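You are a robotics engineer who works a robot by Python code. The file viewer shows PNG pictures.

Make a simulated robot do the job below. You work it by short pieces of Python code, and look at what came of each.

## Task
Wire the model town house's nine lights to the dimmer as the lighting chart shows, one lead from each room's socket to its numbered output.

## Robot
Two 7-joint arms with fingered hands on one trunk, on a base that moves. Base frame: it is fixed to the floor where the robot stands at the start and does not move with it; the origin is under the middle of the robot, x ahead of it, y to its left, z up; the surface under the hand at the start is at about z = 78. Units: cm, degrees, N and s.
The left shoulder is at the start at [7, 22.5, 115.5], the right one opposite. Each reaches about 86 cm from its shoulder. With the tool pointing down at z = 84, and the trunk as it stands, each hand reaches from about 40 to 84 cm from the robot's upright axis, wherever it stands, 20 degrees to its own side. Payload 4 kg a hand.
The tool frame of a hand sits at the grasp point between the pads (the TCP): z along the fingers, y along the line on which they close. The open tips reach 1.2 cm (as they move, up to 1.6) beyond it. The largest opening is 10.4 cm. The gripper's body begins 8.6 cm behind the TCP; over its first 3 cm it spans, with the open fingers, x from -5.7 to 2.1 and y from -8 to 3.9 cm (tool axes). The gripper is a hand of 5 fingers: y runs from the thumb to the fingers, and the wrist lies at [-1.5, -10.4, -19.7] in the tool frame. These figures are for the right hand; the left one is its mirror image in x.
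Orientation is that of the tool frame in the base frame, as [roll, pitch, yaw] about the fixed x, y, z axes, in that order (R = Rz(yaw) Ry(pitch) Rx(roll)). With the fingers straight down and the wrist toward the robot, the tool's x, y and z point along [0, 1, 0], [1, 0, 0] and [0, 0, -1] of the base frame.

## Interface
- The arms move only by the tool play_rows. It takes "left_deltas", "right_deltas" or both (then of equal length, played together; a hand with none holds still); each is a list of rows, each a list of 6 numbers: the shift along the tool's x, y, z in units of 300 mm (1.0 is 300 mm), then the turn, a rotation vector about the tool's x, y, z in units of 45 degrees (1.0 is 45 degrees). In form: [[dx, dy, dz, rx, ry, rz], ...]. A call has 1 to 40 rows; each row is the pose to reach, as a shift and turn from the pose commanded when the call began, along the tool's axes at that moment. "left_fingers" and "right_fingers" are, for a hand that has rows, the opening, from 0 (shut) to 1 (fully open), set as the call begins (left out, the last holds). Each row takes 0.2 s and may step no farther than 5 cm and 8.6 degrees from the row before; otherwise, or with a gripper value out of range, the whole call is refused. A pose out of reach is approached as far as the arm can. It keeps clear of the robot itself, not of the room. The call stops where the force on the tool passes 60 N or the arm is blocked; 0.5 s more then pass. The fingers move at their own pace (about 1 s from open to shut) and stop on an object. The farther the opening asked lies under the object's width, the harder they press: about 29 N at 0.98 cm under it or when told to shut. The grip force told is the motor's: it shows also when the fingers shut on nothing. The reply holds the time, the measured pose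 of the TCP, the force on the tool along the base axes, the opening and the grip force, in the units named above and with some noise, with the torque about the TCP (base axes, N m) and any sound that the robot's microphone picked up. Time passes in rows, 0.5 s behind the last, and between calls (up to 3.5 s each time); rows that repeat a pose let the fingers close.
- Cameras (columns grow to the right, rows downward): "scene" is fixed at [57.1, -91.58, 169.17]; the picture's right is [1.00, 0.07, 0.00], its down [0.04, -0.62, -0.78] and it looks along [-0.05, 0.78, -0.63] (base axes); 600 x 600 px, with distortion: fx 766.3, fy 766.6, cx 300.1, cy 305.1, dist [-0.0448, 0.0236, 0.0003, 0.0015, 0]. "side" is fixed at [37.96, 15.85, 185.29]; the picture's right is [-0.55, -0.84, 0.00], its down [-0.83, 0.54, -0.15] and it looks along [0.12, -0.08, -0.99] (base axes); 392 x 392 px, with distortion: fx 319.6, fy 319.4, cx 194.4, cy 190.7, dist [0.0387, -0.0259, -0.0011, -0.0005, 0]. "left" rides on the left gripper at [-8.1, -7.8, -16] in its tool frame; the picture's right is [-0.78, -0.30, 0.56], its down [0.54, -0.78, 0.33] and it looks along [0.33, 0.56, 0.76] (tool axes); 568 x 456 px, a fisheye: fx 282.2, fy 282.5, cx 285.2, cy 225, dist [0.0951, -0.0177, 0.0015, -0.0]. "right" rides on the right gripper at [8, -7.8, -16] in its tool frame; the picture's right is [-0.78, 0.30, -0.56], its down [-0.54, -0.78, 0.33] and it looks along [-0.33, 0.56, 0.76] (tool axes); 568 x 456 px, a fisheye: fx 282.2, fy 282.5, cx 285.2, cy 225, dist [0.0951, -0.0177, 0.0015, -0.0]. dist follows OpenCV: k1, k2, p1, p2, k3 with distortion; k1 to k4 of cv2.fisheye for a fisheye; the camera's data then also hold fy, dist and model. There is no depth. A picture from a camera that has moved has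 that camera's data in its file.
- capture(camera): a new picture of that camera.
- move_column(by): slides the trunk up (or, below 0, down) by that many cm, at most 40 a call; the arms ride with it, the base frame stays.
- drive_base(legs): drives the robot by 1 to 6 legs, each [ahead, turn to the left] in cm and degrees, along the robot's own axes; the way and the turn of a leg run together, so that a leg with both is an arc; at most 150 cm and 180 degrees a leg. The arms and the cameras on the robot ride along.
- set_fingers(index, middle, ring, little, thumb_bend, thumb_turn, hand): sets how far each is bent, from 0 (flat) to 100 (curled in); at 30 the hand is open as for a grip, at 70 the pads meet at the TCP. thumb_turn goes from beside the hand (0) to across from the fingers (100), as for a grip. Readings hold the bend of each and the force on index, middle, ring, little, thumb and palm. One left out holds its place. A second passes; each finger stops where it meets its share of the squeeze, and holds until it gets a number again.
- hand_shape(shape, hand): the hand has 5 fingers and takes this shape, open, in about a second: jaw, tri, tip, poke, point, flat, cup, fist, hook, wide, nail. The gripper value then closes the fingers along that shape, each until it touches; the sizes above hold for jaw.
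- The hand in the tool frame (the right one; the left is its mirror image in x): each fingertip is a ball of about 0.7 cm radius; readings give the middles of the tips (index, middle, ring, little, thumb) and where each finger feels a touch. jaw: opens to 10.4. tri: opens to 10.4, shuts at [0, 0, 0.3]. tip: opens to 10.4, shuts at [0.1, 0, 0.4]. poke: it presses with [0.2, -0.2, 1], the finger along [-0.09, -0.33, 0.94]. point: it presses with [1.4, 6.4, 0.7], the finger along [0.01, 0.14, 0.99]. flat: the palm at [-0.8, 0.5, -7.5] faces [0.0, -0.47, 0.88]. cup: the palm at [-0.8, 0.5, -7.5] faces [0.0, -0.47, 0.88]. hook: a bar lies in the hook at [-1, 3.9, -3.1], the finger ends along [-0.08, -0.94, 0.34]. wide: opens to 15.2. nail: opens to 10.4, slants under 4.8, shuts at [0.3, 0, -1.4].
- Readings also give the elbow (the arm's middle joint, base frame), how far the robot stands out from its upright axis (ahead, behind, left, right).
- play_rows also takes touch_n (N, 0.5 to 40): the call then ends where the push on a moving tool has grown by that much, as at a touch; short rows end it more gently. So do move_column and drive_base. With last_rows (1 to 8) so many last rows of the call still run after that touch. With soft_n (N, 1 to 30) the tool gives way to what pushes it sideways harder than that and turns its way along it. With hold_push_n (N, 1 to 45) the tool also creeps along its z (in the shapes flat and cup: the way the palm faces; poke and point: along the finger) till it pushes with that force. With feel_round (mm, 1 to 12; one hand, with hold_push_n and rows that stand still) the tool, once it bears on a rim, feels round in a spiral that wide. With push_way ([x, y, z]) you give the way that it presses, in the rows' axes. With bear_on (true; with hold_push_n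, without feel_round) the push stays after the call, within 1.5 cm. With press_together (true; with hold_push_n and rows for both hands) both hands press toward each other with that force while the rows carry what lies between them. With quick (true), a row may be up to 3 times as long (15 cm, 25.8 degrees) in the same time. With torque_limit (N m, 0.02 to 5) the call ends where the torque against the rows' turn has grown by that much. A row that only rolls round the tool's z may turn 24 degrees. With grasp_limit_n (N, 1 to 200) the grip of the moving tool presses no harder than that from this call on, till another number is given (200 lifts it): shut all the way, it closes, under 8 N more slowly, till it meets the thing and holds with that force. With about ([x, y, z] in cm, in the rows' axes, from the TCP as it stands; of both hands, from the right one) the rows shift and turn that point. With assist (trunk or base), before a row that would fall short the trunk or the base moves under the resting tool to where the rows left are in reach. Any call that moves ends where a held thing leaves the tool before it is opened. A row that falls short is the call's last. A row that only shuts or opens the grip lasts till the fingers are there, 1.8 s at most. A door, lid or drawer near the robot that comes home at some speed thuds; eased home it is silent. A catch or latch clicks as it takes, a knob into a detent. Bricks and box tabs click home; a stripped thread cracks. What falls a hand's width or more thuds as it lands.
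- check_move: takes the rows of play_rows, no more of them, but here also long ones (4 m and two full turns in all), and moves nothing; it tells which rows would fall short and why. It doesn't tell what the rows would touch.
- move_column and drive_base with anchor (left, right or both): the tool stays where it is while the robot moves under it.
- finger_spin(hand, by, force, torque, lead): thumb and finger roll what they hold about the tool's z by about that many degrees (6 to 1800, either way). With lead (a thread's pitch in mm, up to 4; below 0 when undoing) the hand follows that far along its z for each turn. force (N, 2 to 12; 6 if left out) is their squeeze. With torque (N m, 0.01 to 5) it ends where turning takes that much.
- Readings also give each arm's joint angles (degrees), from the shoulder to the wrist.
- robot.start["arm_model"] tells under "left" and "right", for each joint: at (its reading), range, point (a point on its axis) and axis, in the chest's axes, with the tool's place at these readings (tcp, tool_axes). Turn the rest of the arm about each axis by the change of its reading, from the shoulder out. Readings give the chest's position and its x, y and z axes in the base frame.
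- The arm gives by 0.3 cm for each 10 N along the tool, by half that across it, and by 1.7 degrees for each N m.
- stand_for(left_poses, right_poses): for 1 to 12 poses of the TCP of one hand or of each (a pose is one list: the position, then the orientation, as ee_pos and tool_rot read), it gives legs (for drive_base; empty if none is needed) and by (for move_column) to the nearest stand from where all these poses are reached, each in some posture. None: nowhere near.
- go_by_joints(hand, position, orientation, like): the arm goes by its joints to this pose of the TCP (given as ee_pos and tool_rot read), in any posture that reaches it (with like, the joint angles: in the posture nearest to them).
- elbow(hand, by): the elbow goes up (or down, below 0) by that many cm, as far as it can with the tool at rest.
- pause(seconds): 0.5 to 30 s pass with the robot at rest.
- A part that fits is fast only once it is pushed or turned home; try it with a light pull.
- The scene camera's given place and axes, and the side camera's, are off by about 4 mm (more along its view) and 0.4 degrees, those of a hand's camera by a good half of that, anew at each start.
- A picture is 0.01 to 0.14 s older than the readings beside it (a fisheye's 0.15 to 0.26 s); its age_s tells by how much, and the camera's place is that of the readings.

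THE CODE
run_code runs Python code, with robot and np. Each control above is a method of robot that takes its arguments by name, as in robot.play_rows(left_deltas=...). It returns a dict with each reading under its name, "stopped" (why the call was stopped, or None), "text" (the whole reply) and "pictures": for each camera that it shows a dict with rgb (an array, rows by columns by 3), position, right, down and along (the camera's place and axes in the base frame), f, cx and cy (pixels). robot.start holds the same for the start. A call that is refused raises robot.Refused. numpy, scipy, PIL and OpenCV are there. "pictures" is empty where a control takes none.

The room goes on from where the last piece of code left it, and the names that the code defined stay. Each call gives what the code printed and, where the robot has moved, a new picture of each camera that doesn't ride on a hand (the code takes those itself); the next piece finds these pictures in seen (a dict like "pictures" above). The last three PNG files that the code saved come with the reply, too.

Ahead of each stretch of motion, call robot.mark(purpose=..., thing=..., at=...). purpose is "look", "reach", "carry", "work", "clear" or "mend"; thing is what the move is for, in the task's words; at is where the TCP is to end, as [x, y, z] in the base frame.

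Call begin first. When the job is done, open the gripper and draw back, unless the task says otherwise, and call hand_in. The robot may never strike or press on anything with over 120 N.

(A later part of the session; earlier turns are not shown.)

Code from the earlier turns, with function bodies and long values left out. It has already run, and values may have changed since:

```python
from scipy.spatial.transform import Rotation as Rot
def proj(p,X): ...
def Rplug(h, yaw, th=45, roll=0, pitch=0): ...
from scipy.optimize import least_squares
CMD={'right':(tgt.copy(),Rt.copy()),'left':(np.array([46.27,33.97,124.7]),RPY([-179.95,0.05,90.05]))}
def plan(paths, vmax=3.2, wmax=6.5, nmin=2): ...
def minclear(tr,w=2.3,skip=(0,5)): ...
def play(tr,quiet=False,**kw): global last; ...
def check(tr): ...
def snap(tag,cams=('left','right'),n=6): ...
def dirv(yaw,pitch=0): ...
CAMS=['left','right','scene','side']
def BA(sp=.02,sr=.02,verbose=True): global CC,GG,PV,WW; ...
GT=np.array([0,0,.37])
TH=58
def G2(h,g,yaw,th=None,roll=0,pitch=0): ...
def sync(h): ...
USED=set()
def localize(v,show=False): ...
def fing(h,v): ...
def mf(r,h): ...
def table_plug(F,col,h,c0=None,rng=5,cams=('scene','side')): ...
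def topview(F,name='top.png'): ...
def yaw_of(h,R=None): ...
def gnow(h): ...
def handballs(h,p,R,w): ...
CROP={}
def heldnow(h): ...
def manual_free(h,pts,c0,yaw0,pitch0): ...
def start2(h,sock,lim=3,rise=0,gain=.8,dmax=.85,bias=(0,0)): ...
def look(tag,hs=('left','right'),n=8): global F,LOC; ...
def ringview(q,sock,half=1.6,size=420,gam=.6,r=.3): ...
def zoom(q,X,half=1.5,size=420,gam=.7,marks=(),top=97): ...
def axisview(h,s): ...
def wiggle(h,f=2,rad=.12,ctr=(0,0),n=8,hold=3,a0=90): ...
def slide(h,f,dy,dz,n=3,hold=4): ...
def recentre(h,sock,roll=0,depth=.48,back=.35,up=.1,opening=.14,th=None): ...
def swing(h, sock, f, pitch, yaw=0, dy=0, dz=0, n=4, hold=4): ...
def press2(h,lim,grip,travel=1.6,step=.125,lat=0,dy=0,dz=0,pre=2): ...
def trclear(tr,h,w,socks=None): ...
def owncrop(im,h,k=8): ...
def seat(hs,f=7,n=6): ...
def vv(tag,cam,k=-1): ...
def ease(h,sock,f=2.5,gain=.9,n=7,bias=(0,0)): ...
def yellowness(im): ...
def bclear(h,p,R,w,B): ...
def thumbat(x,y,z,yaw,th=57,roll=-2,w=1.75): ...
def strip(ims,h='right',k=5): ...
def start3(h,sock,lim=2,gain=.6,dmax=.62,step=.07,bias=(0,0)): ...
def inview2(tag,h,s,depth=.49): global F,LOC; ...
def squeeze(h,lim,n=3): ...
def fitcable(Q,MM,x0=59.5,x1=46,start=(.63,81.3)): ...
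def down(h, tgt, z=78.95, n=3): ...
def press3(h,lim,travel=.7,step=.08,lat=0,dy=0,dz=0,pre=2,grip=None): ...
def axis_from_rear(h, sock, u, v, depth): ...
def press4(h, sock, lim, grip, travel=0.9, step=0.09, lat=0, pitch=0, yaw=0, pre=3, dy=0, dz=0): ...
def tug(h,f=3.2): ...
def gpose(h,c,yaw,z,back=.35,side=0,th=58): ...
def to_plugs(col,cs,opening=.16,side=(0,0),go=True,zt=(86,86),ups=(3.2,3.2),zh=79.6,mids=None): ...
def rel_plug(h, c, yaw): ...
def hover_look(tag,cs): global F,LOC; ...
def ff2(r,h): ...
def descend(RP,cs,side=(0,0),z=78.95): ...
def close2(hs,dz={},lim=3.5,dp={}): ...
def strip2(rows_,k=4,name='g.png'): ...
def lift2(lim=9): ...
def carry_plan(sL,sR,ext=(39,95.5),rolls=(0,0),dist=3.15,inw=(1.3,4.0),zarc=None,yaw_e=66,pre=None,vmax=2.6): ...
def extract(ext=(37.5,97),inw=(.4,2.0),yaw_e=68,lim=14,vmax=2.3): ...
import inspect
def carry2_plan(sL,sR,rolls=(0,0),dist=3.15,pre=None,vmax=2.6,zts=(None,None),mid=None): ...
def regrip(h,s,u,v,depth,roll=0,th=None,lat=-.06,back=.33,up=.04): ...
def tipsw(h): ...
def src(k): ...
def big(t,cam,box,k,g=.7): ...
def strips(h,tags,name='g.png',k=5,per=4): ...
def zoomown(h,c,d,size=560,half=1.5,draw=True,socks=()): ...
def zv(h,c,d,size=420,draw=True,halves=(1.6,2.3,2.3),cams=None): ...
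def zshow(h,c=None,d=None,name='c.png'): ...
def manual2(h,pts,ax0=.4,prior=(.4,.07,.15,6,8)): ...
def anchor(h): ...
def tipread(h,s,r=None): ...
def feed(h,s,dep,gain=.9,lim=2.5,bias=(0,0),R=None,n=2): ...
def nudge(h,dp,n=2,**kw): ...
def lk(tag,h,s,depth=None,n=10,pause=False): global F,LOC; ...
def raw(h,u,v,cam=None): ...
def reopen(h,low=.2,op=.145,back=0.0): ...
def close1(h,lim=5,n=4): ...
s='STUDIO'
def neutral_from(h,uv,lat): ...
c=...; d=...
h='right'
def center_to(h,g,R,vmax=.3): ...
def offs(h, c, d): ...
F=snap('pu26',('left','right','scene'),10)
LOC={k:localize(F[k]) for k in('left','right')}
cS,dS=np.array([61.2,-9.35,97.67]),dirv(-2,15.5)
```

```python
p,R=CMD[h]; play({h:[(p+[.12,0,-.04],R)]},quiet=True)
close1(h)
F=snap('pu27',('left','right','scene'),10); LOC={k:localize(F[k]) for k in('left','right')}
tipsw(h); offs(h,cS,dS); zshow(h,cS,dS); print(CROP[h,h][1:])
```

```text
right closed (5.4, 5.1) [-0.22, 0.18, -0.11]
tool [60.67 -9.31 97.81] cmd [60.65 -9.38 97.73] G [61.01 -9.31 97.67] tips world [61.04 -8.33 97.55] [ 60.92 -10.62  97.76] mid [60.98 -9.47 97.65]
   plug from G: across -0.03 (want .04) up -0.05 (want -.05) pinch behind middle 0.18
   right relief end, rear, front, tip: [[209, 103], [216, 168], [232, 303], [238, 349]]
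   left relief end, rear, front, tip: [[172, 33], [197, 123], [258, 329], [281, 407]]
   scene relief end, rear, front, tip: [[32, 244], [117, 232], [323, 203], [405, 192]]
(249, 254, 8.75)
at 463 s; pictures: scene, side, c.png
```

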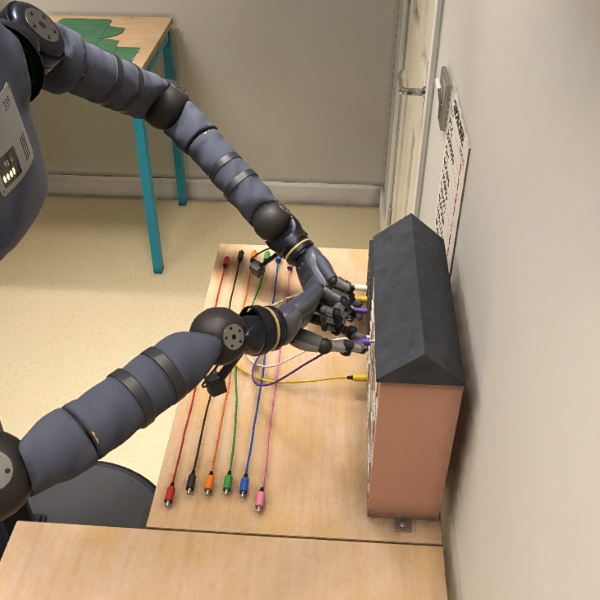

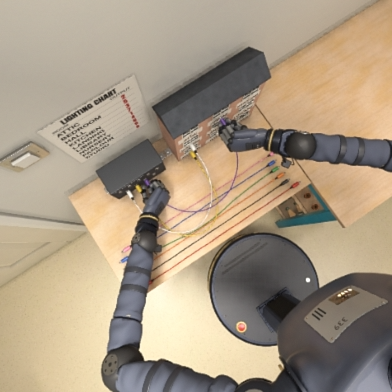

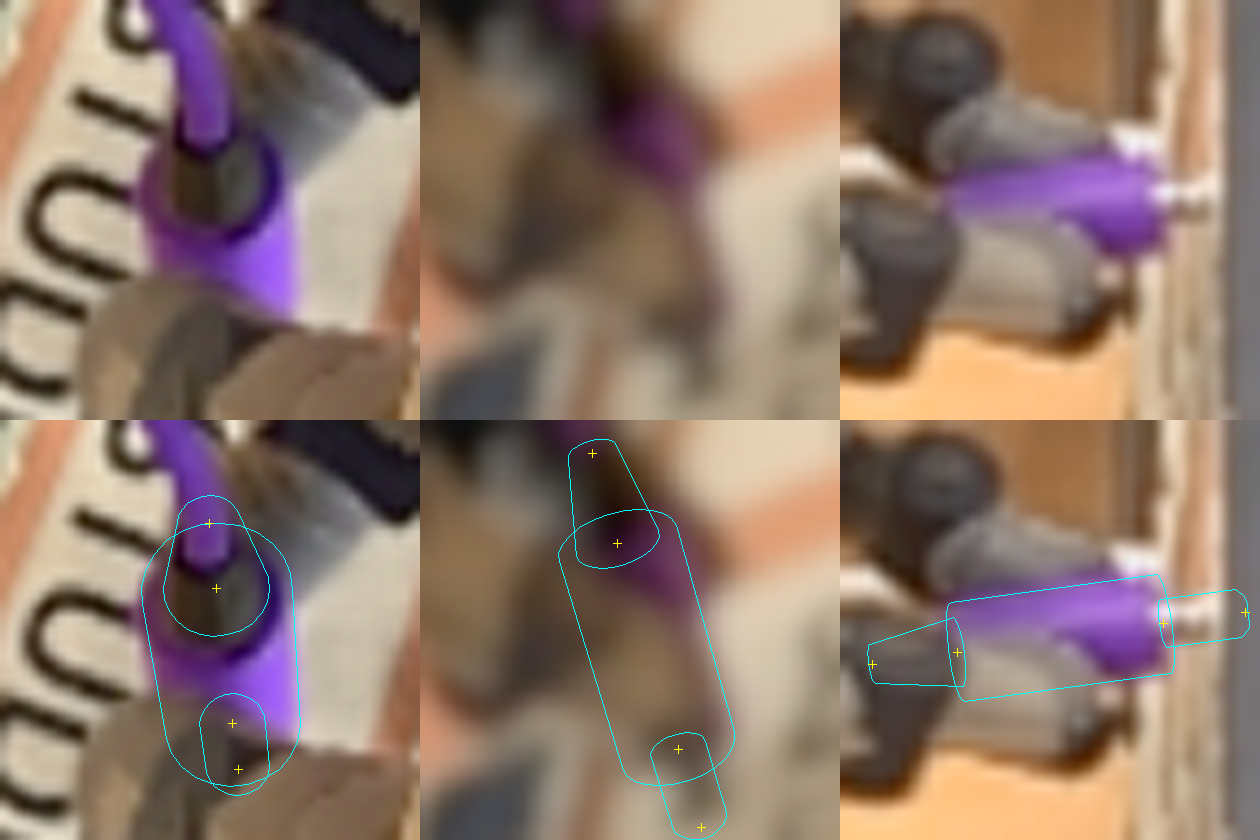

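```python
def level(h,s,pitch,yaw,fw=.15,grip=8,n=None,dy=0,dz=0):
    p,R=CMD[h]; o=WW[s]+[.1,0,0]; n=n or max(2,int(np.ceil(np.hypot(pitch,yaw)/3))); tr=[]
    for i in range(1,n+1):
        Q=Rot.from_rotvec(np.radians([0,pitch,yaw])*i/n).as_matrix(); tr.append((o+Q@(p-o)+np.array([fw*min(1,2*i/n),dy*i/n,dz*i/n]),Q@R))
    tr+=[tr[-1]]*1; r=play({h:tr},quiet=True,grasp_limit_n=grip); print(h,'level F',mf(r,h),'ff',ff2(r,h),r['stopped']); return r
print(minclear({h:[G2(h,WW[s]+[-1.3,0,0],0,th=53)]},.7))
level(h,s,15,-2,fw=.18)
lk('pu28',h,s,.28); print(CROP[h,h][1:])
```

```text
{'right': {'house': (1.71, 11, 0), 'roof': (1.11, 11, 0)}}
right level F [-1.3, 0.0, 0.8] ff (8.2, 8.2) None
right rigid tip [ 0.52  0.15 -0.28] tool [60.78 -9.15 98.36] reading [60.68, -9.16, 98.38] cmd [60.8  -9.29 98.38]
   right relief end, rear, front, tip: [[205, 118], [214, 174], [233, 289], [239, 329]]
   left relief end, rear, front, tip: [[109, 47], [162, 131], [285, 323], [333, 396]]
   scene relief end, rear, front, tip: [[24, 214], [112, 218], [323, 228], [407, 232]]
(249, 256, 8.75)
at 465 s; pictures: scene, side, c.png
```

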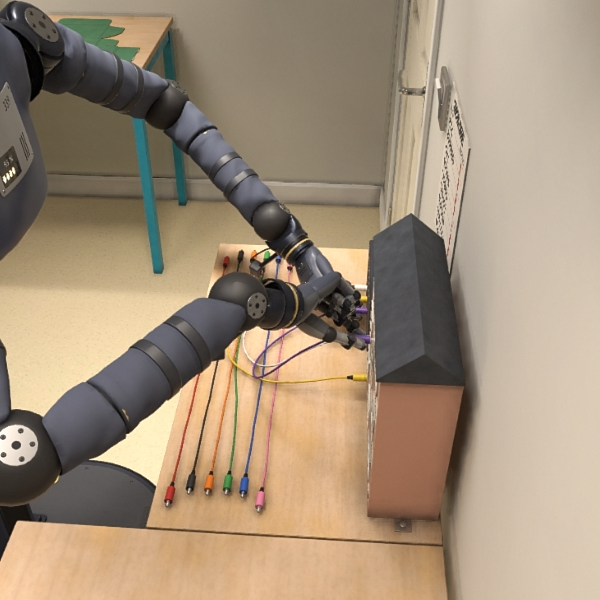

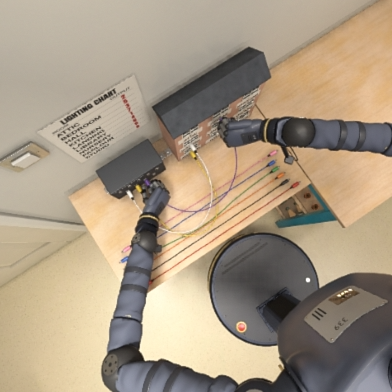

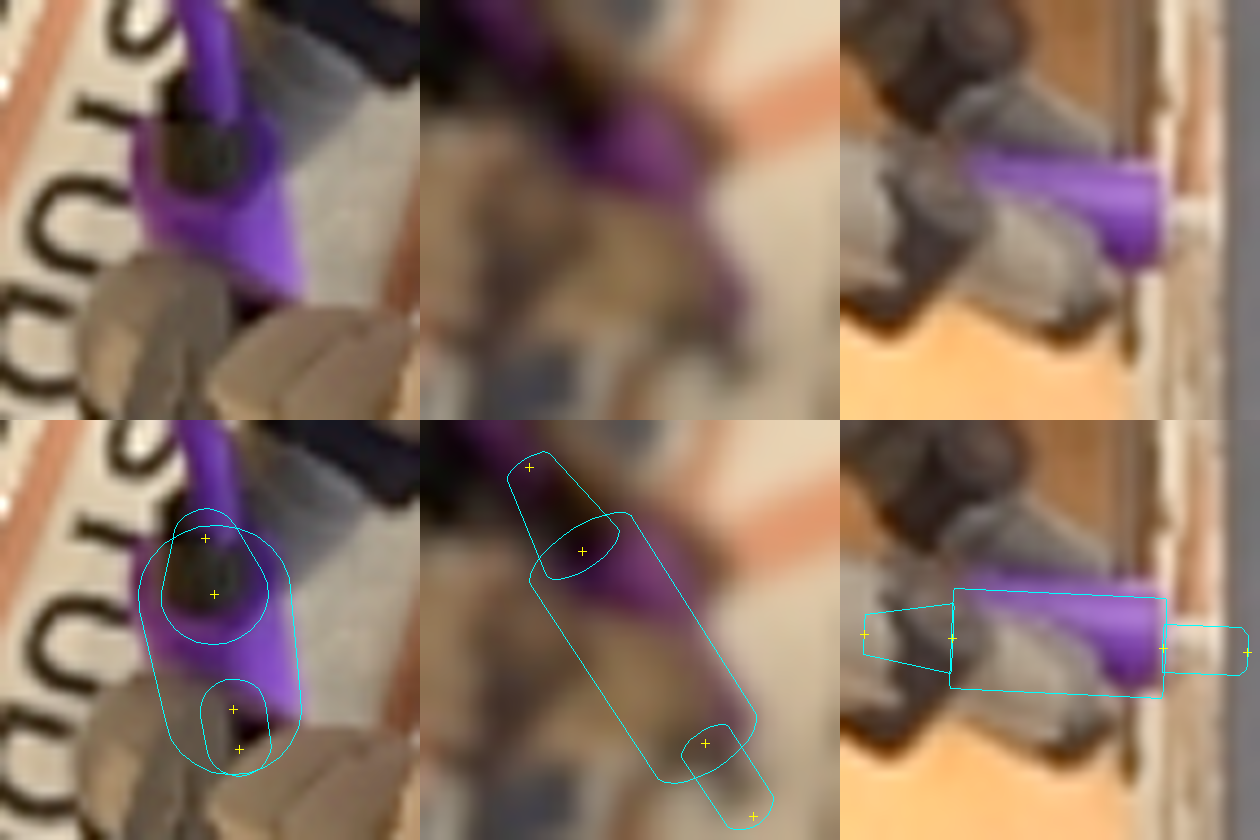

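```python
print(axis_from_rear(h,s,206,155,.28))
r=press3(h,6.5,travel=1.0,step=.1,lat=0,dy=-.14,dz=.0,pre=2,grip=13)
lk('pu29',h,s,.45); print(CROP[h,h][1:])
```

```text
rear - axis [ 0.13 -0.11] pitch,yaw [ 1.9 -2.3]
(array([61.14312802, -9.27375483, 98.08110073]), array([ 0.99861594, -0.04037423,  0.03370653]))
right press: moved [ 0.34 -0.1   0.01] F [-1.8, 2.0, -0.3] g 12.6 ff 14.0 12.7 ang [4, 1] tips [0.06, 0.96, 0.42] [0.06, -1.15, 0.35] ['stopped in row 10 (right hand): the force on the tool changed by as mu']
right rigid tip [ 0.77  0.09 -0.34] tool [61.02 -9.22 98.32] reading [61.02, -9.26, 98.39] cmd [61.09 -9.26 98.39]
   right relief end, rear, front, tip: [[204, 113], [213, 171], [233, 289], [239, 330]]
   left relief end, rear, front, tip: [[104, 47], [157, 130], [281, 321], [328, 393]]
   scene relief end, rear, front, tip: [[27, 215], [114, 219], [326, 228], [409, 232]]
(250, 255, 8.75)
at 467 s; pictures: scene, side, c.png
```

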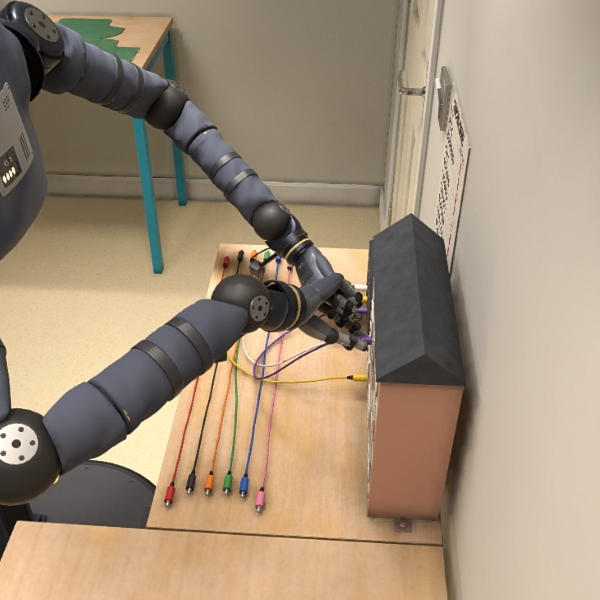

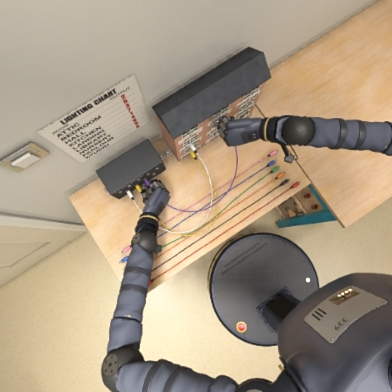

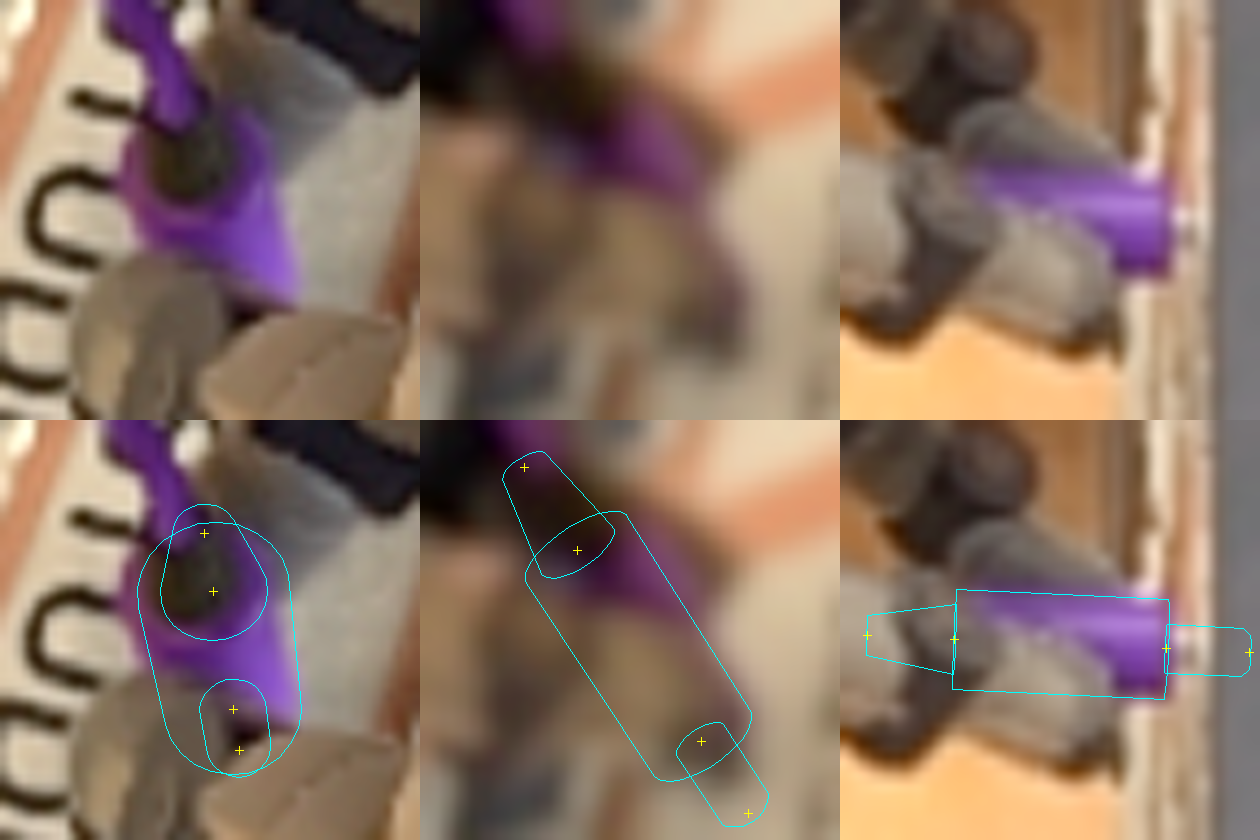

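```python
print(axis_from_rear(h,s,195,162,.52))
r=press2(h,13,21,1.6,.125,lat=0,dy=-.07,dz=.08)
if 'snap' in r['text']:
    tug(h); USED.add(s); r=play({h:[(CMD[h][0]+[.15,0,0],CMD[h][1])]*2},quiet=True,**fing(h,.165))
lk('pu30',h,s,.95)
```

```text
rear - axis [ 0.06 -0.17] pitch,yaw [ 3.3 -1.1]
(array([61.38259173, -9.32093814, 98.04751748]), array([ 0.99816902, -0.01899264,  0.05742716]))
right press: moved [ 0.59 -0.05 -0.06] F [-6.1, -0.5, 0.2] g 20.9 ff 22.2 22.3 ang [5, 28] tips [0.06, 0.96, 0.42] [-0.06, -1.05, 0.17] ['heard: snap', 'stopped in row 14 (right hand): the force on the tool changed by as mu']
right tug: force [2.03, 3.0, 0.28] pos [61.44, -9.36, 98.33]
right rigid tip [ 1.09 -0.1  -0.26] tool [61.35 -9.4  98.39] reading [61.34, -9.47, 98.34] cmd [61.38 -9.31 98.33]
   right relief end, rear, front, tip: [[204, 114], [213, 174], [233, 296], [239, 338]]
   left relief end, rear, front, tip: [[116, 49], [168, 132], [291, 320], [338, 391]]
   scene relief end, rear, front, tip: [[33, 217], [121, 221], [333, 230], [416, 234]]
at 473 s; pictures: scene, side, c.png
```

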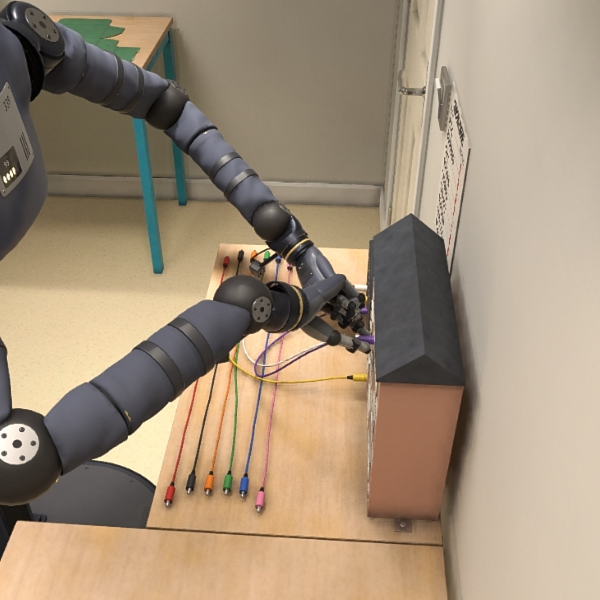

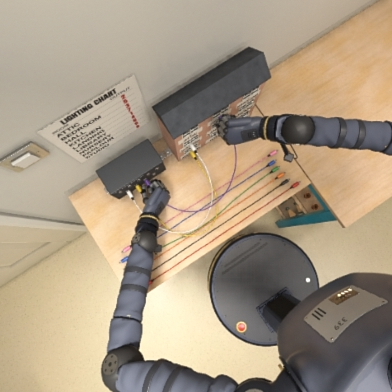

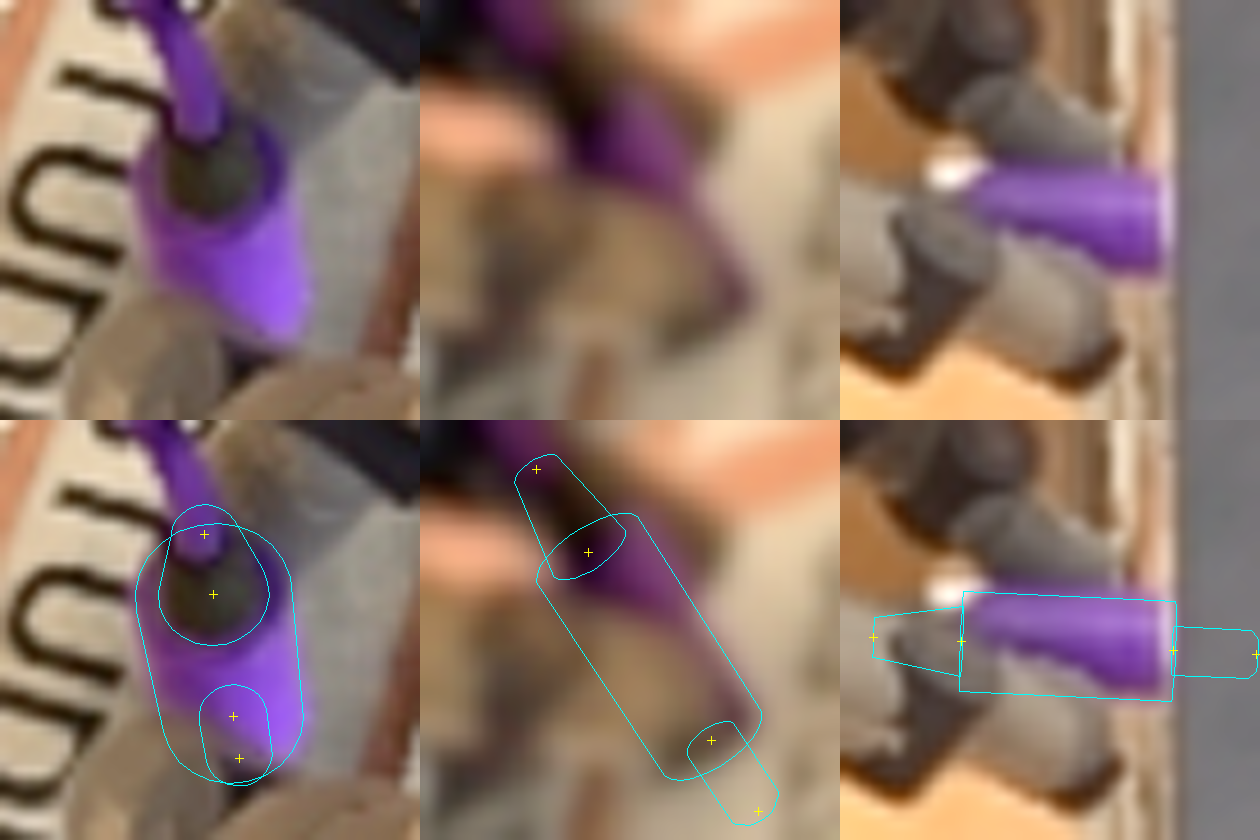

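```python
F=snap('pk0',CAMS,8); topview(F)
table_plug(F,'pink','left',[47.57,35.62,78.57],4); table_plug(F,'pink','right',[47.66,-22.86,78.57],4)
table_plug(F,'blue','left',[45.15,38.1,78.57],4); table_plug(F,'blue','right',[45.15,-20.3,78.57],4)
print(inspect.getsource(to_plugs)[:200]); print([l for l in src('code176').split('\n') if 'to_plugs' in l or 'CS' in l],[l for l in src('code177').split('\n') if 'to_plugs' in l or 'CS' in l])
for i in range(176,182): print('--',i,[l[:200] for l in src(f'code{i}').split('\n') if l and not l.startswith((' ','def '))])
```

```text
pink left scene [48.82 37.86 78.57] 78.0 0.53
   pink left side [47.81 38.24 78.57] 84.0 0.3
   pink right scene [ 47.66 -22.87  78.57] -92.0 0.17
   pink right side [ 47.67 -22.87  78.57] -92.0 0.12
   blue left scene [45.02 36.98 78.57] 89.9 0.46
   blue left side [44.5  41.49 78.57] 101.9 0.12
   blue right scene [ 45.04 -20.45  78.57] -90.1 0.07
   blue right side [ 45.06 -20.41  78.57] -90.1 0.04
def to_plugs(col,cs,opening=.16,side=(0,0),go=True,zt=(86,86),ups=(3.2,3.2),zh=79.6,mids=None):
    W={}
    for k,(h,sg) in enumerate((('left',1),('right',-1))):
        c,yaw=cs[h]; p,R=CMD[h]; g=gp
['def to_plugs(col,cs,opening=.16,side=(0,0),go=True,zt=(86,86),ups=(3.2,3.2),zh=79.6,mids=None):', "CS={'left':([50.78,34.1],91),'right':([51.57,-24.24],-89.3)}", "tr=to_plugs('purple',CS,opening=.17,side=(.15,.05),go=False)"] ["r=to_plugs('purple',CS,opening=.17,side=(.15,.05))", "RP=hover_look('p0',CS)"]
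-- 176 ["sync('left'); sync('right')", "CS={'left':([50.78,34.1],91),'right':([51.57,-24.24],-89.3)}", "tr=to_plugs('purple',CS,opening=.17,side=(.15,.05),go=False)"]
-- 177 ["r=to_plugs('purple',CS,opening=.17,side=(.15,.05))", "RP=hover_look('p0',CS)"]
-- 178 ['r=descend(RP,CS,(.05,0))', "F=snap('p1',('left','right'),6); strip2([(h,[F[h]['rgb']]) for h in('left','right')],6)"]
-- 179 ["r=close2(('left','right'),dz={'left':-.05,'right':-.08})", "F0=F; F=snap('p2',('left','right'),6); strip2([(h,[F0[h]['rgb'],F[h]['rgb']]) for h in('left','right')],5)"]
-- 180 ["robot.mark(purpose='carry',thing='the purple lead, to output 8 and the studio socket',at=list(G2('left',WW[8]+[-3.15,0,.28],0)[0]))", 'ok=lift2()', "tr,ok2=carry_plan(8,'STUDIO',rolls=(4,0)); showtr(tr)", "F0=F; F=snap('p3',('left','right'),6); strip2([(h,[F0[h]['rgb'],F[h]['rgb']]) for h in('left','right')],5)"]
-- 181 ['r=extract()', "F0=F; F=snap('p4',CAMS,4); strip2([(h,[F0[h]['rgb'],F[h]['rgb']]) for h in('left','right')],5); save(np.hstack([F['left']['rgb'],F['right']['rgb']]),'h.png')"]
at 473 s; pictures: top.png
```

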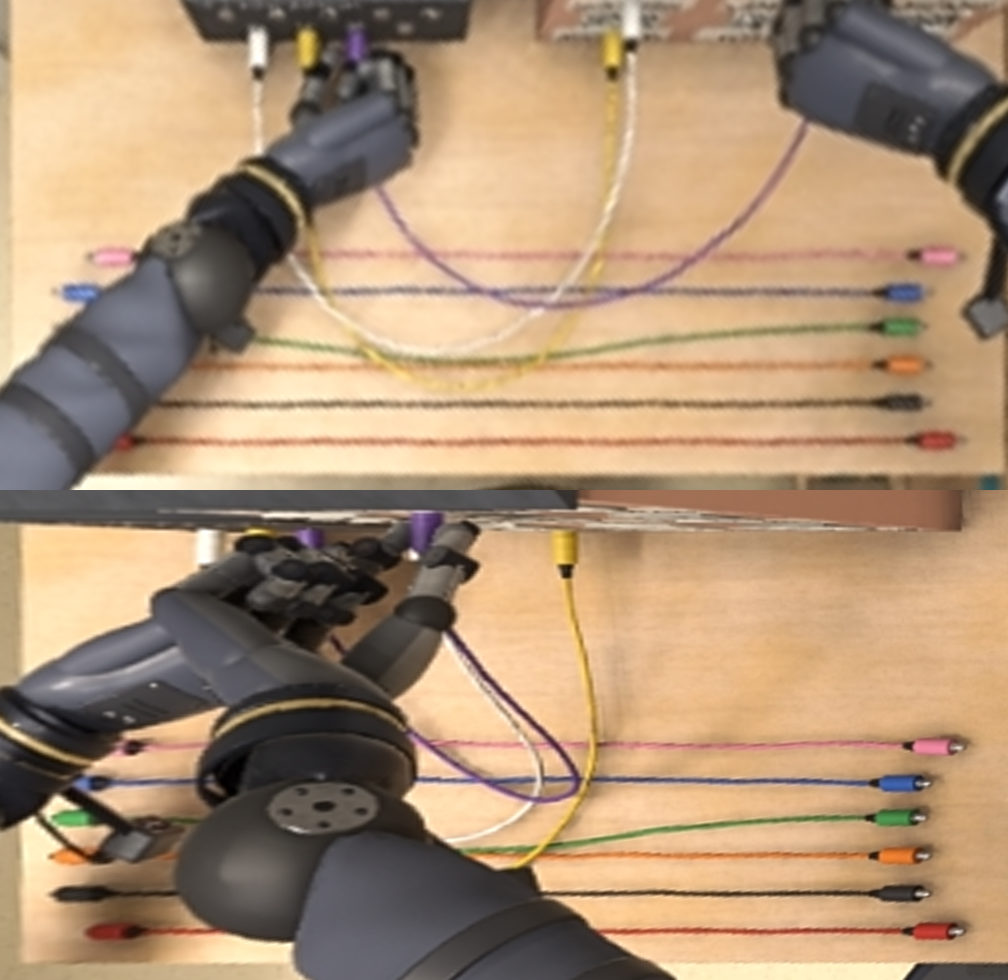

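```python
def tableclear(h,c,yaw,nb,side,w=1.6,z=78.92,back=.35,th=58):
    p,R=gpose(h,c,yaw,z,back=back,side=side,th=th); P,r=handballs(h,p,R,w); out=[]
    for c2,y2 in nb:
        d=dirv(y2); c2=np.r_[c2[:2],78.57]
        B=np.array([np.r_[c2+d*s,.57] for s in np.linspace(-.9,.9,7)]+[np.r_[c2+d*s,.3] for s in(1.5,1.9,-1.5,-1.9)]+[np.r_[c2-d*s-[0,0,.35],.17] for s in np.arange(2.5,12,.4)])
        D=np.linalg.norm(P[:,None]-B[None,:,:3],axis=2)-r[:,None]-B[None,:,3]; i,j=np.unravel_index(D.argmin(),D.shape); out.append((round(float(D[i,j]),2),'body' if j<11 else 'cable',int(i)))
    return out
for side in(0,.2,.35):
    print(side,tableclear('left',[47.57,35.62],92,[([45.15,38.1],90)],side),tableclear('right',[47.66,-22.87],-92,[([45.05,-20.43],-90)],side))
LOC={k:localize(F[k]) for k in('left','right')}; sync('left'); sync('right')
CS={'left':([47.57,35.62],91),'right':([47.66,-22.87],-91)}
tr=to_plugs('pink',CS,opening=.165,side=(.1,.3),go=False)
for (a,Ra),(b,Rb) in zip(tr['left'],tr['right']): print((a+Ra@GT).round(1),(b+Rb@GT).round(1))
```

```text
0 [(0.16, 'cable', 47)] [(-0.32, 'body', 49)]
0.2 [(0.32, 'cable', 47)] [(-0.17, 'body', 49)]
0.35 [(0.43, 'cable', 48)] [(-0.07, 'body', 50)]
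23 {'left': {'dimmer': (2.53, 1, 0), 'table': (1.29, 1, 21)}, 'right': {'house': (2.03, 10, 0), 'roof': (1.36, 11, 0), 'table': (1.29, 1, 21)}} every row is in reach [(2.46, 8, 'cable', 0), (0.93, 'STUDIO', 'cable', 7)]
[61.1 18.6 82. ] [61.4 -9.4 99.2]
[60.4 18.6 83.2] [ 60.7  -9.5 100.4]
[59.3 18.8 84.2] [ 59.5  -9.7 101.4]
[58.6 19.2 84.5] [ 58.8 -10.  101.3]
[57.9 19.7 84.8] [ 58.2 -10.4 101. ]
[57.3 20.4 85. ] [ 57.6 -11.  100.5]
[56.8 21.3 85.2] [ 57.  -11.7  99.8]
[56.3 22.4 85.4] [ 56.5 -12.6  98.8]
[55.8 23.6 85.6] [ 56.  -13.5  97.7]
[55.3 24.9 85.7] [ 55.5 -14.5  96.4]
[54.7 26.2 85.7] [ 55.  -15.5  95. ]
[54.1 27.5 85.8] [ 54.4 -16.5  93.7]
[53.3 28.7 85.8] [ 53.6 -17.4  92.3]
[52.3 30.  85.6] [ 52.6 -18.4  90.9]
[51.1 31.4 85.2] [ 51.4 -19.5  89.4]
[49.9 32.8 84.7] [ 50.2 -20.6  87.8]
[48.9 33.9 84.1] [ 49.2 -21.5  86.1]
[48.2 34.7 83.3] [ 48.5 -22.1  84.6]
[47.8 35.2 82.6] [ 48.1 -22.5  83.1]
[47.8 35.3 81.8] [ 48.  -22.5  81.7]
[47.8 35.3 80.6] [ 48.  -22.5  80.5]
[47.8 35.3 79.4] [ 48.  -22.5  79.4]
[47.8 35.3 79.4] [ 48.  -22.5  79.4]
at 473 s; pictures: scene, side
```

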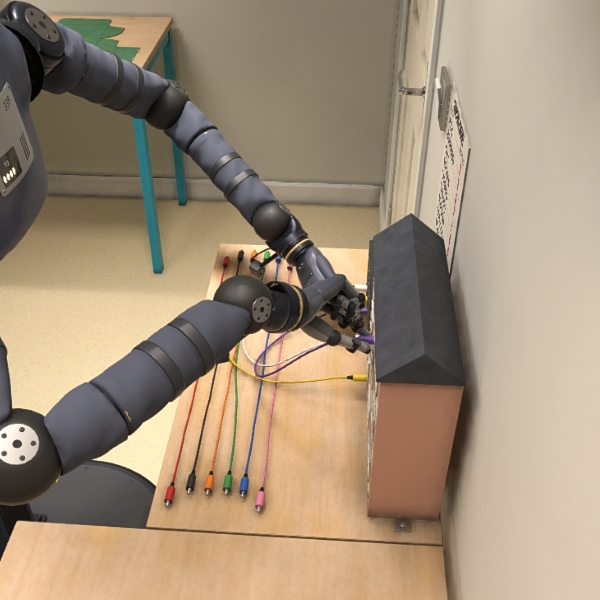

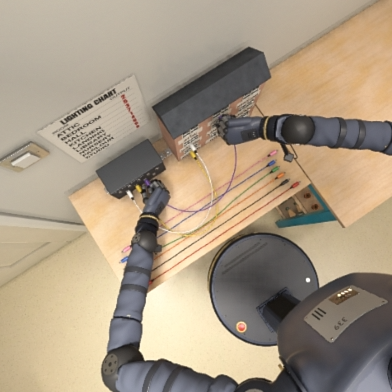

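```python
r=to_plugs('pink',CS,opening=.165,side=(.1,.3))
RP=hover_look('pk1',CS)
```

```text
23 {'left': {'dimmer': (2.53, 1, 0), 'table': (1.29, 1, 21)}, 'right': {'house': (2.03, 10, 0), 'roof': (1.36, 11, 0), 'table': (1.29, 1, 21)}} every row is in reach [(2.46, 8, 'cable', 0), (0.93, 'STUDIO', 'cable', 7)]
t 477.8 stopped: None
  left [47.71 34.99 79.75] err [-0.05  0.03  0.15] [ 0.  -0.   0.1] F [0.3, -1.4, -0.6] T [0.0, -0.01, 0.01] w 1.74 g 0.1 ff 0.1 0.1 tips [-0.03, 1.47, 0.4] [-0.05, -1.7, 0.28] q [  3  20 -30  92 -46 -77  20]
  right [ 48.25 -22.17  79.7 ] err [0.2  0.04 0.1 ] [-0.1  0.2 -0.1] F [0.2, -0.7, -0.9] T [0.0, 0.01, -0.03] w 1.85 g 0.0 ff 0.1 0.0 tips [0.04, 1.53, 0.39] [-0.1, -1.69, 0.41] q [ 13  11 -48  84 -47 -92  26]
  > left joints allow a turn about the tool's z of: [170.0, -110.0]
  > right joints allow a turn about the tool's z of: [60.0, -150.0]
  inhand left ax,lat,up,yaw,pitch [ 0.04  0.13 -0.05  3.07 -0.03] sd [0.03 0.02 0.01 0.47 0.26]
   left plug [47.7  35.66 78.52] 87.9 tool [47.74 34.97 79.73] cmd [47.76 34.96 79.6 ] meas [47.71, 35.0, 79.76]
  inhand right ax,lat,up,yaw,pitch [ 0.04  0.02 -0.05  0.46 -0.44] sd [0.03 0.01 0.01 0.4  0.27]
   right plug [ 47.68 -22.91  78.52] -90.5 tool [ 48.18 -22.28  79.72] cmd [ 48.05 -22.21  79.6 ] meas [48.25, -22.19, 79.7]
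at 478 s; pictures: scene, side, a.png, g.png
```

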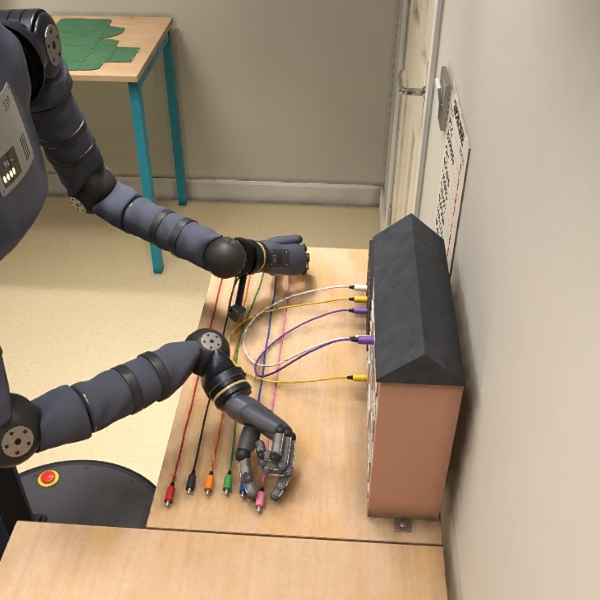

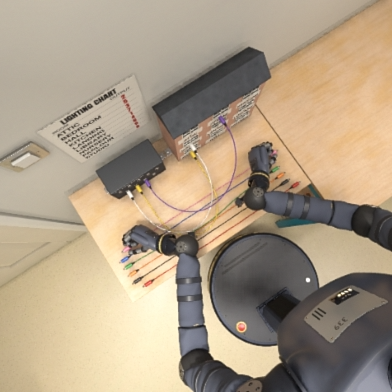

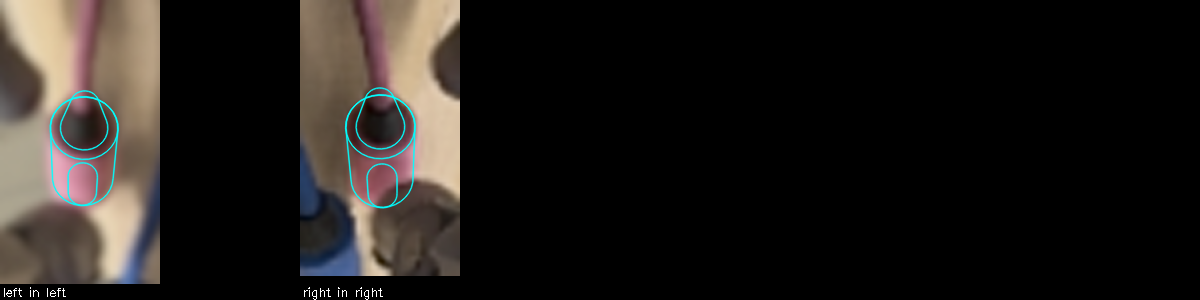

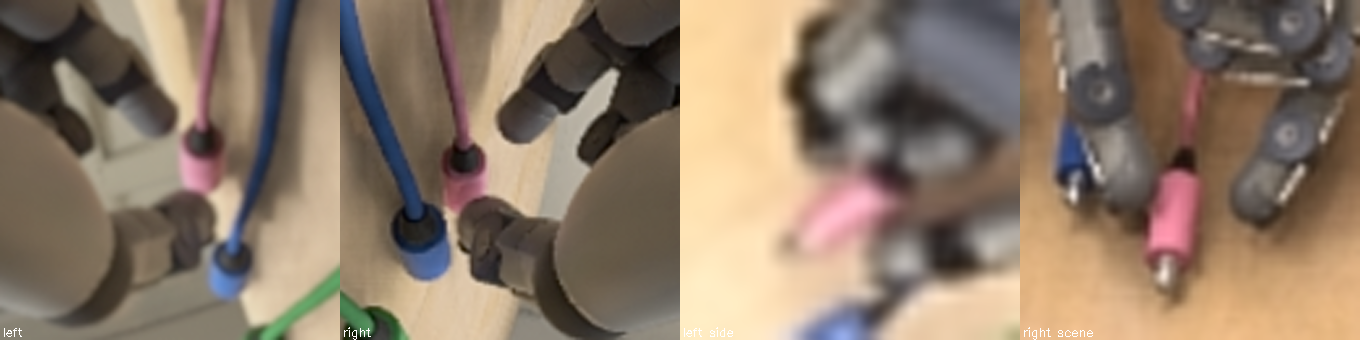

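```python
r=descend(RP,CS,(.05,.25))
F=snap('pk2',('left','right','scene'),6); LOC={k:localize(F[k]) for k in('left','right')}
for h in('left','right'): tipsw(h)
strips('left',['pk2'],per=1,name='a.png'); strips('right',['pk2'],per=1,name='b.png')
```

```text
left down [47.72, 34.95, 78.84] ff (1.1, 0.5) F [-0.4, 1.0, 1.0] ang [48, 43]
right down [47.9, -22.34, 78.99] ff (0.0, 0.9) F [-0.5, 0.8, 1.7] ang [None, -7]
tool [47.76 34.96 78.88] cmd [47.84 35.   78.92] G [47.75 35.28 78.68] tips world [49.36 35.26 78.69] [46.06 35.15 78.69] mid [47.71 35.2  78.69]
tool [ 47.93 -22.29  78.98] cmd [ 48.02 -22.25  78.92] G [ 47.92 -22.6   78.78] tips world [ 49.45 -22.63  78.73] [ 46.31 -22.57  78.91] mid [ 47.88 -22.6   78.82]
at 480 s; pictures: scene, side, a.png, b.png
```

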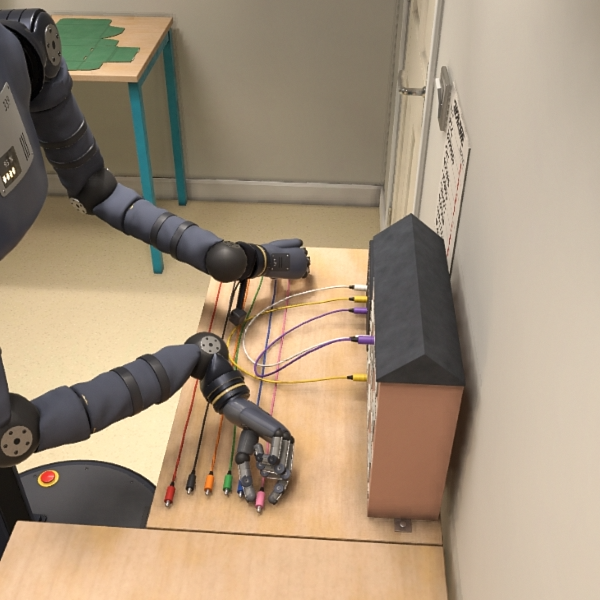

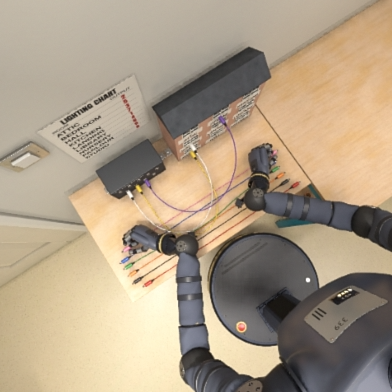

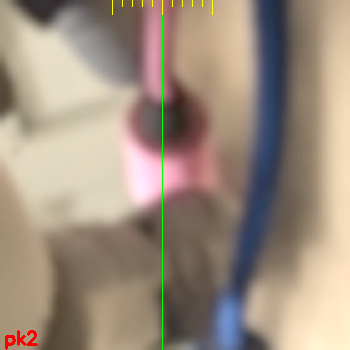

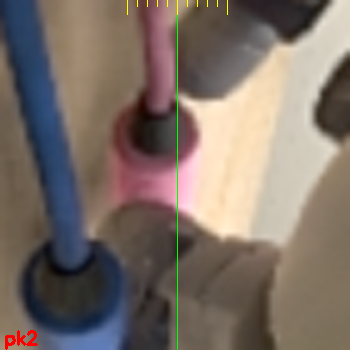

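```python
r=close2(('left','right'),dz={'left':-.02,'right':-.13},dp={'right':(-.1,0,0)})
F=snap('pk3',('left','right','scene'),6); LOC={k:localize(F[k]) for k in('left','right')}
for h in('left','right'): tipsw(h)
strips('left',['pk2','pk3'],per=2,name='a.png'); strips('right',['pk2','pk3'],per=2,name='b.png')
```

```text
left pos [47.81, 34.92, 78.98] w 0.55 g 3.6 ff 6.2 4.1 ang [32, 9] tips [-0.01, 1.06, 0.44] [-0.02, -1.24, 0.35] F [0.62, -0.27, 3.11] None
right pos [47.78, -22.25, 78.92] w 0.7 g 3.4 ff 5.8 3.5 ang [42, 15] tips [0.12, 1.05, 0.41] [-0.06, -1.18, 0.33] F [0.59, 0.28, 3.15] None
tool [47.85 34.9  78.96] cmd [47.84 35.   78.9 ] G [47.84 35.22 78.76] tips world [48.9  35.29 78.72] [46.61 35.17 78.75] mid [47.75 35.23 78.74]
tool [ 47.84 -22.3   78.92] cmd [ 47.92 -22.25  78.79] G [ 47.83 -22.62  78.72] tips world [ 48.88 -22.61  78.6 ] [ 46.65 -22.59  78.79] mid [ 47.77 -22.6   78.7 ]
at 481 s; pictures: scene, side, a.png, b.png
```

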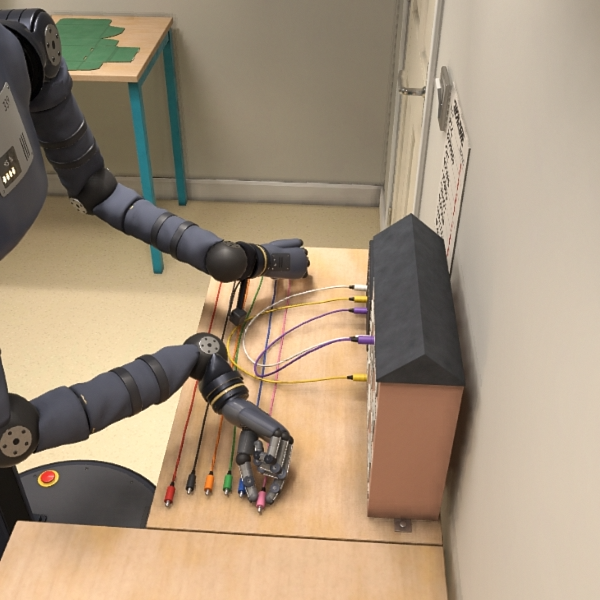

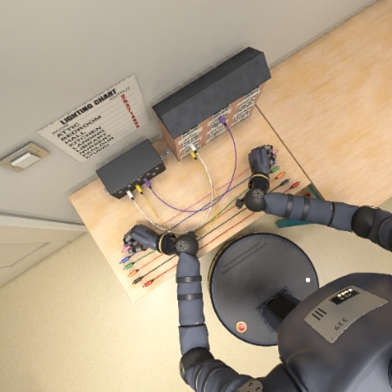

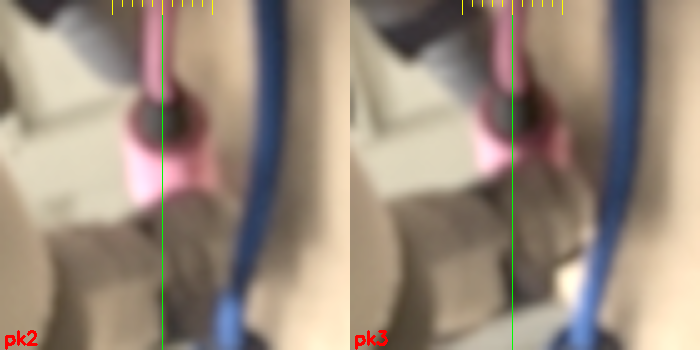

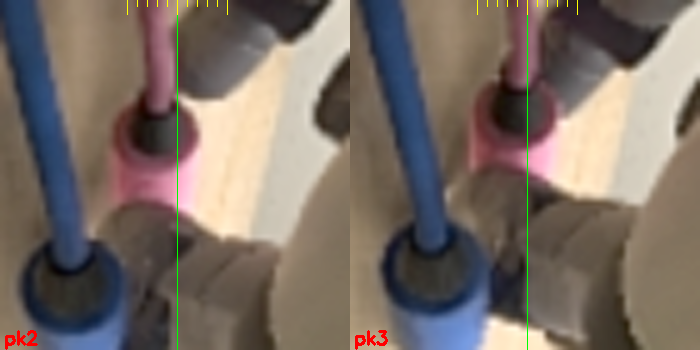

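```python
def carry3_plan(sL,sR,rolls=(0,0),ext=(37.5,97),inw=(.4,2.0),yaw_e=68,dist=3.15,pre=None,vmax=2.5,zts=(None,None),mid=None,ths=(58,58)):
    W={}
    for k,(h,sg,s) in enumerate((('left',1,sL),('right',-1,sR))):
        g=gnow(h); y0=yaw_of(h); xe=min(ext[0],g[0]); ze=ext[1]; ye=g[1]-sg*inw[k]; e=WW[s]+[-dist,0,.28]; ro=rolls[k]
        zt=zts[k] if zts[k] is not None else max(ze*.8+e[2]*.2+.5,e[2]+2.0)
        last2=e+[-4.2,sg*.5,min(6.5,(zt-e[2])*.42)] if pre is None or pre[k] is None else e+pre[k]
        m=[xe*.72+e[0]*.28,ye*.52+e[1]*.48,zt] if mid is None or mid[k] is None else mid[k]
        W[h]=[G2(h,[g[0]*.62+xe*.38,g[1]-sg*inw[k]*.35,g[2]*.66+ze*.34],y0*.62+sg*yaw_e*.38),G2(h,[xe,ye,ze],sg*yaw_e),
              G2(h,m,sg*40,roll=ro*.3),G2(h,last2,sg*5,roll=ro*.9,th=ths[k]),G2(h,e,0,roll=ro,th=ths[k])]
    tr=plan(W,vmax=vmax,wmax=5.8)
    for h in tr: tr[h].append(tr[h][-1])
    c=check(tr); print(len(tr['left']),minclear(tr,.7),c,[trclear(tr,h,.7) for h in tr]); return tr,'every row' in c
robot.mark(purpose='carry',thing='the pink lead, to output 9 and the parlour socket',at=list(G2('right',WW['PARLOUR']+[-3.15,0,.28],0)[0]))
ok=lift2()
tr,ok2=carry3_plan(9,'PARLOUR',rolls=(4,0))
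for (a,Ra),(b,Rb) in zip(tr['left'],tr['right']): print((a+Ra@GT).round(1),(b+Rb@GT).round(1),round(np.linalg.norm(a-b),1))
F=snap('pk4',('left','right'),6)
strips('left',['pk3','pk4'],per=2,name='a.png'); strips('right',['pk3','pk4'],per=2,name='b.png')
```

```text
left pos [47.96, 34.22, 80.52] w 0.3 g 4.3 ff 5.0 4.8 ang [3, 20] tips [-0.04, 1.0, 0.48] [-0.02, -1.24, 0.35] F [-0.7, 1.0, 0.0] None
right pos [47.68, -21.49, 80.54] w 0.44 g 4.1 ff 4.7 4.4 ang [6, 18] tips [0.07, 1.06, 0.51] [-0.06, -1.18, 0.33] F [-0.7, -0.1, -0.9] None
29 {'left': {'dimmer': (3.77, 1, 27), 'table': (3.1, 1, 0)}, 'right': {'house': (3.77, 1, 27), 'table': (2.99, 1, 0)}} every row is in reach [(1.07, 8, 'cable', 27), (5.64, 'STUDIO', 'cable', 0)]
[47.2 34.5 81.2] [ 47.3 -21.7  81.1] 55.6
[46.5 34.5 82.2] [ 46.6 -21.6  82.1] 55.5
[45.7 34.5 83.3] [ 45.8 -21.4  83.2] 55.3
[44.8 34.5 84.6] [ 44.9 -21.3  84.6] 55.1
[43.9 34.4 86.1] [ 43.9 -21.1  86. ] 54.9
[42.7 34.4 87.9] [ 42.8 -20.9  87.9] 54.7
[41.4 34.4 90.2] [ 41.4 -20.6  90.2] 54.4
[40.  34.3 92.6] [ 40.  -20.4  92.6] 54.1
[38.7 34.3 94.9] [ 38.7 -20.1  94.9] 53.8
[37.8 34.2 96.5] [ 37.8 -19.9  96.5] 53.5
[37.5 34.1 97. ] [ 37.5 -19.8  97. ] 53.3
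[38.1 33.1 96.8] [ 38.1 -19.7  96.8] 52.3
[39.4 31.1 96.3] [ 39.4 -19.7  96.3] 50.2
[41.  28.6 95.6] [ 41.  -19.6  95.6] 47.7
[42.8 26.2 94.8] [ 42.8 -19.6  94.9] 45.4
[44.4 24.4 94.1] [ 44.3 -19.6  94.1] 43.6
[46.  22.6 93.3] [ 46.  -19.6  93.3] 41.9
[47.7 20.9 92.4] [ 47.7 -19.6  92.4] 40.3
[49.5 19.3 91.3] [ 49.5 -19.7  91.4] 38.7
[51.2 17.9 90.3] [ 51.2 -19.8  90.4] 37.5
[52.8 16.8 89.2] [ 52.8 -19.8  89.3] 36.4
[54.3 16.  88. ] [ 54.3 -19.8  88.2] 35.7
[55.6 15.6 86.9] [ 55.6 -19.8  87.1] 35.3
[56.7 15.4 85.8] [ 56.7 -19.8  85.9] 35.1
[57.7 15.2 84.5] [ 57.7 -19.7  84.7] 34.9
[58.6 15.1 83.4] [ 58.6 -19.6  83.5] 34.7
[59.3 15.1 82.3] [ 59.3 -19.4  82.5] 34.5
[59.9 15.1 81.4] [ 59.9 -19.3  81.6] 34.4
[59.9 15.1 81.4] [ 59.9 -19.3  81.6] 34.4
at 483 s; pictures: scene, side, a.png, b.png
```

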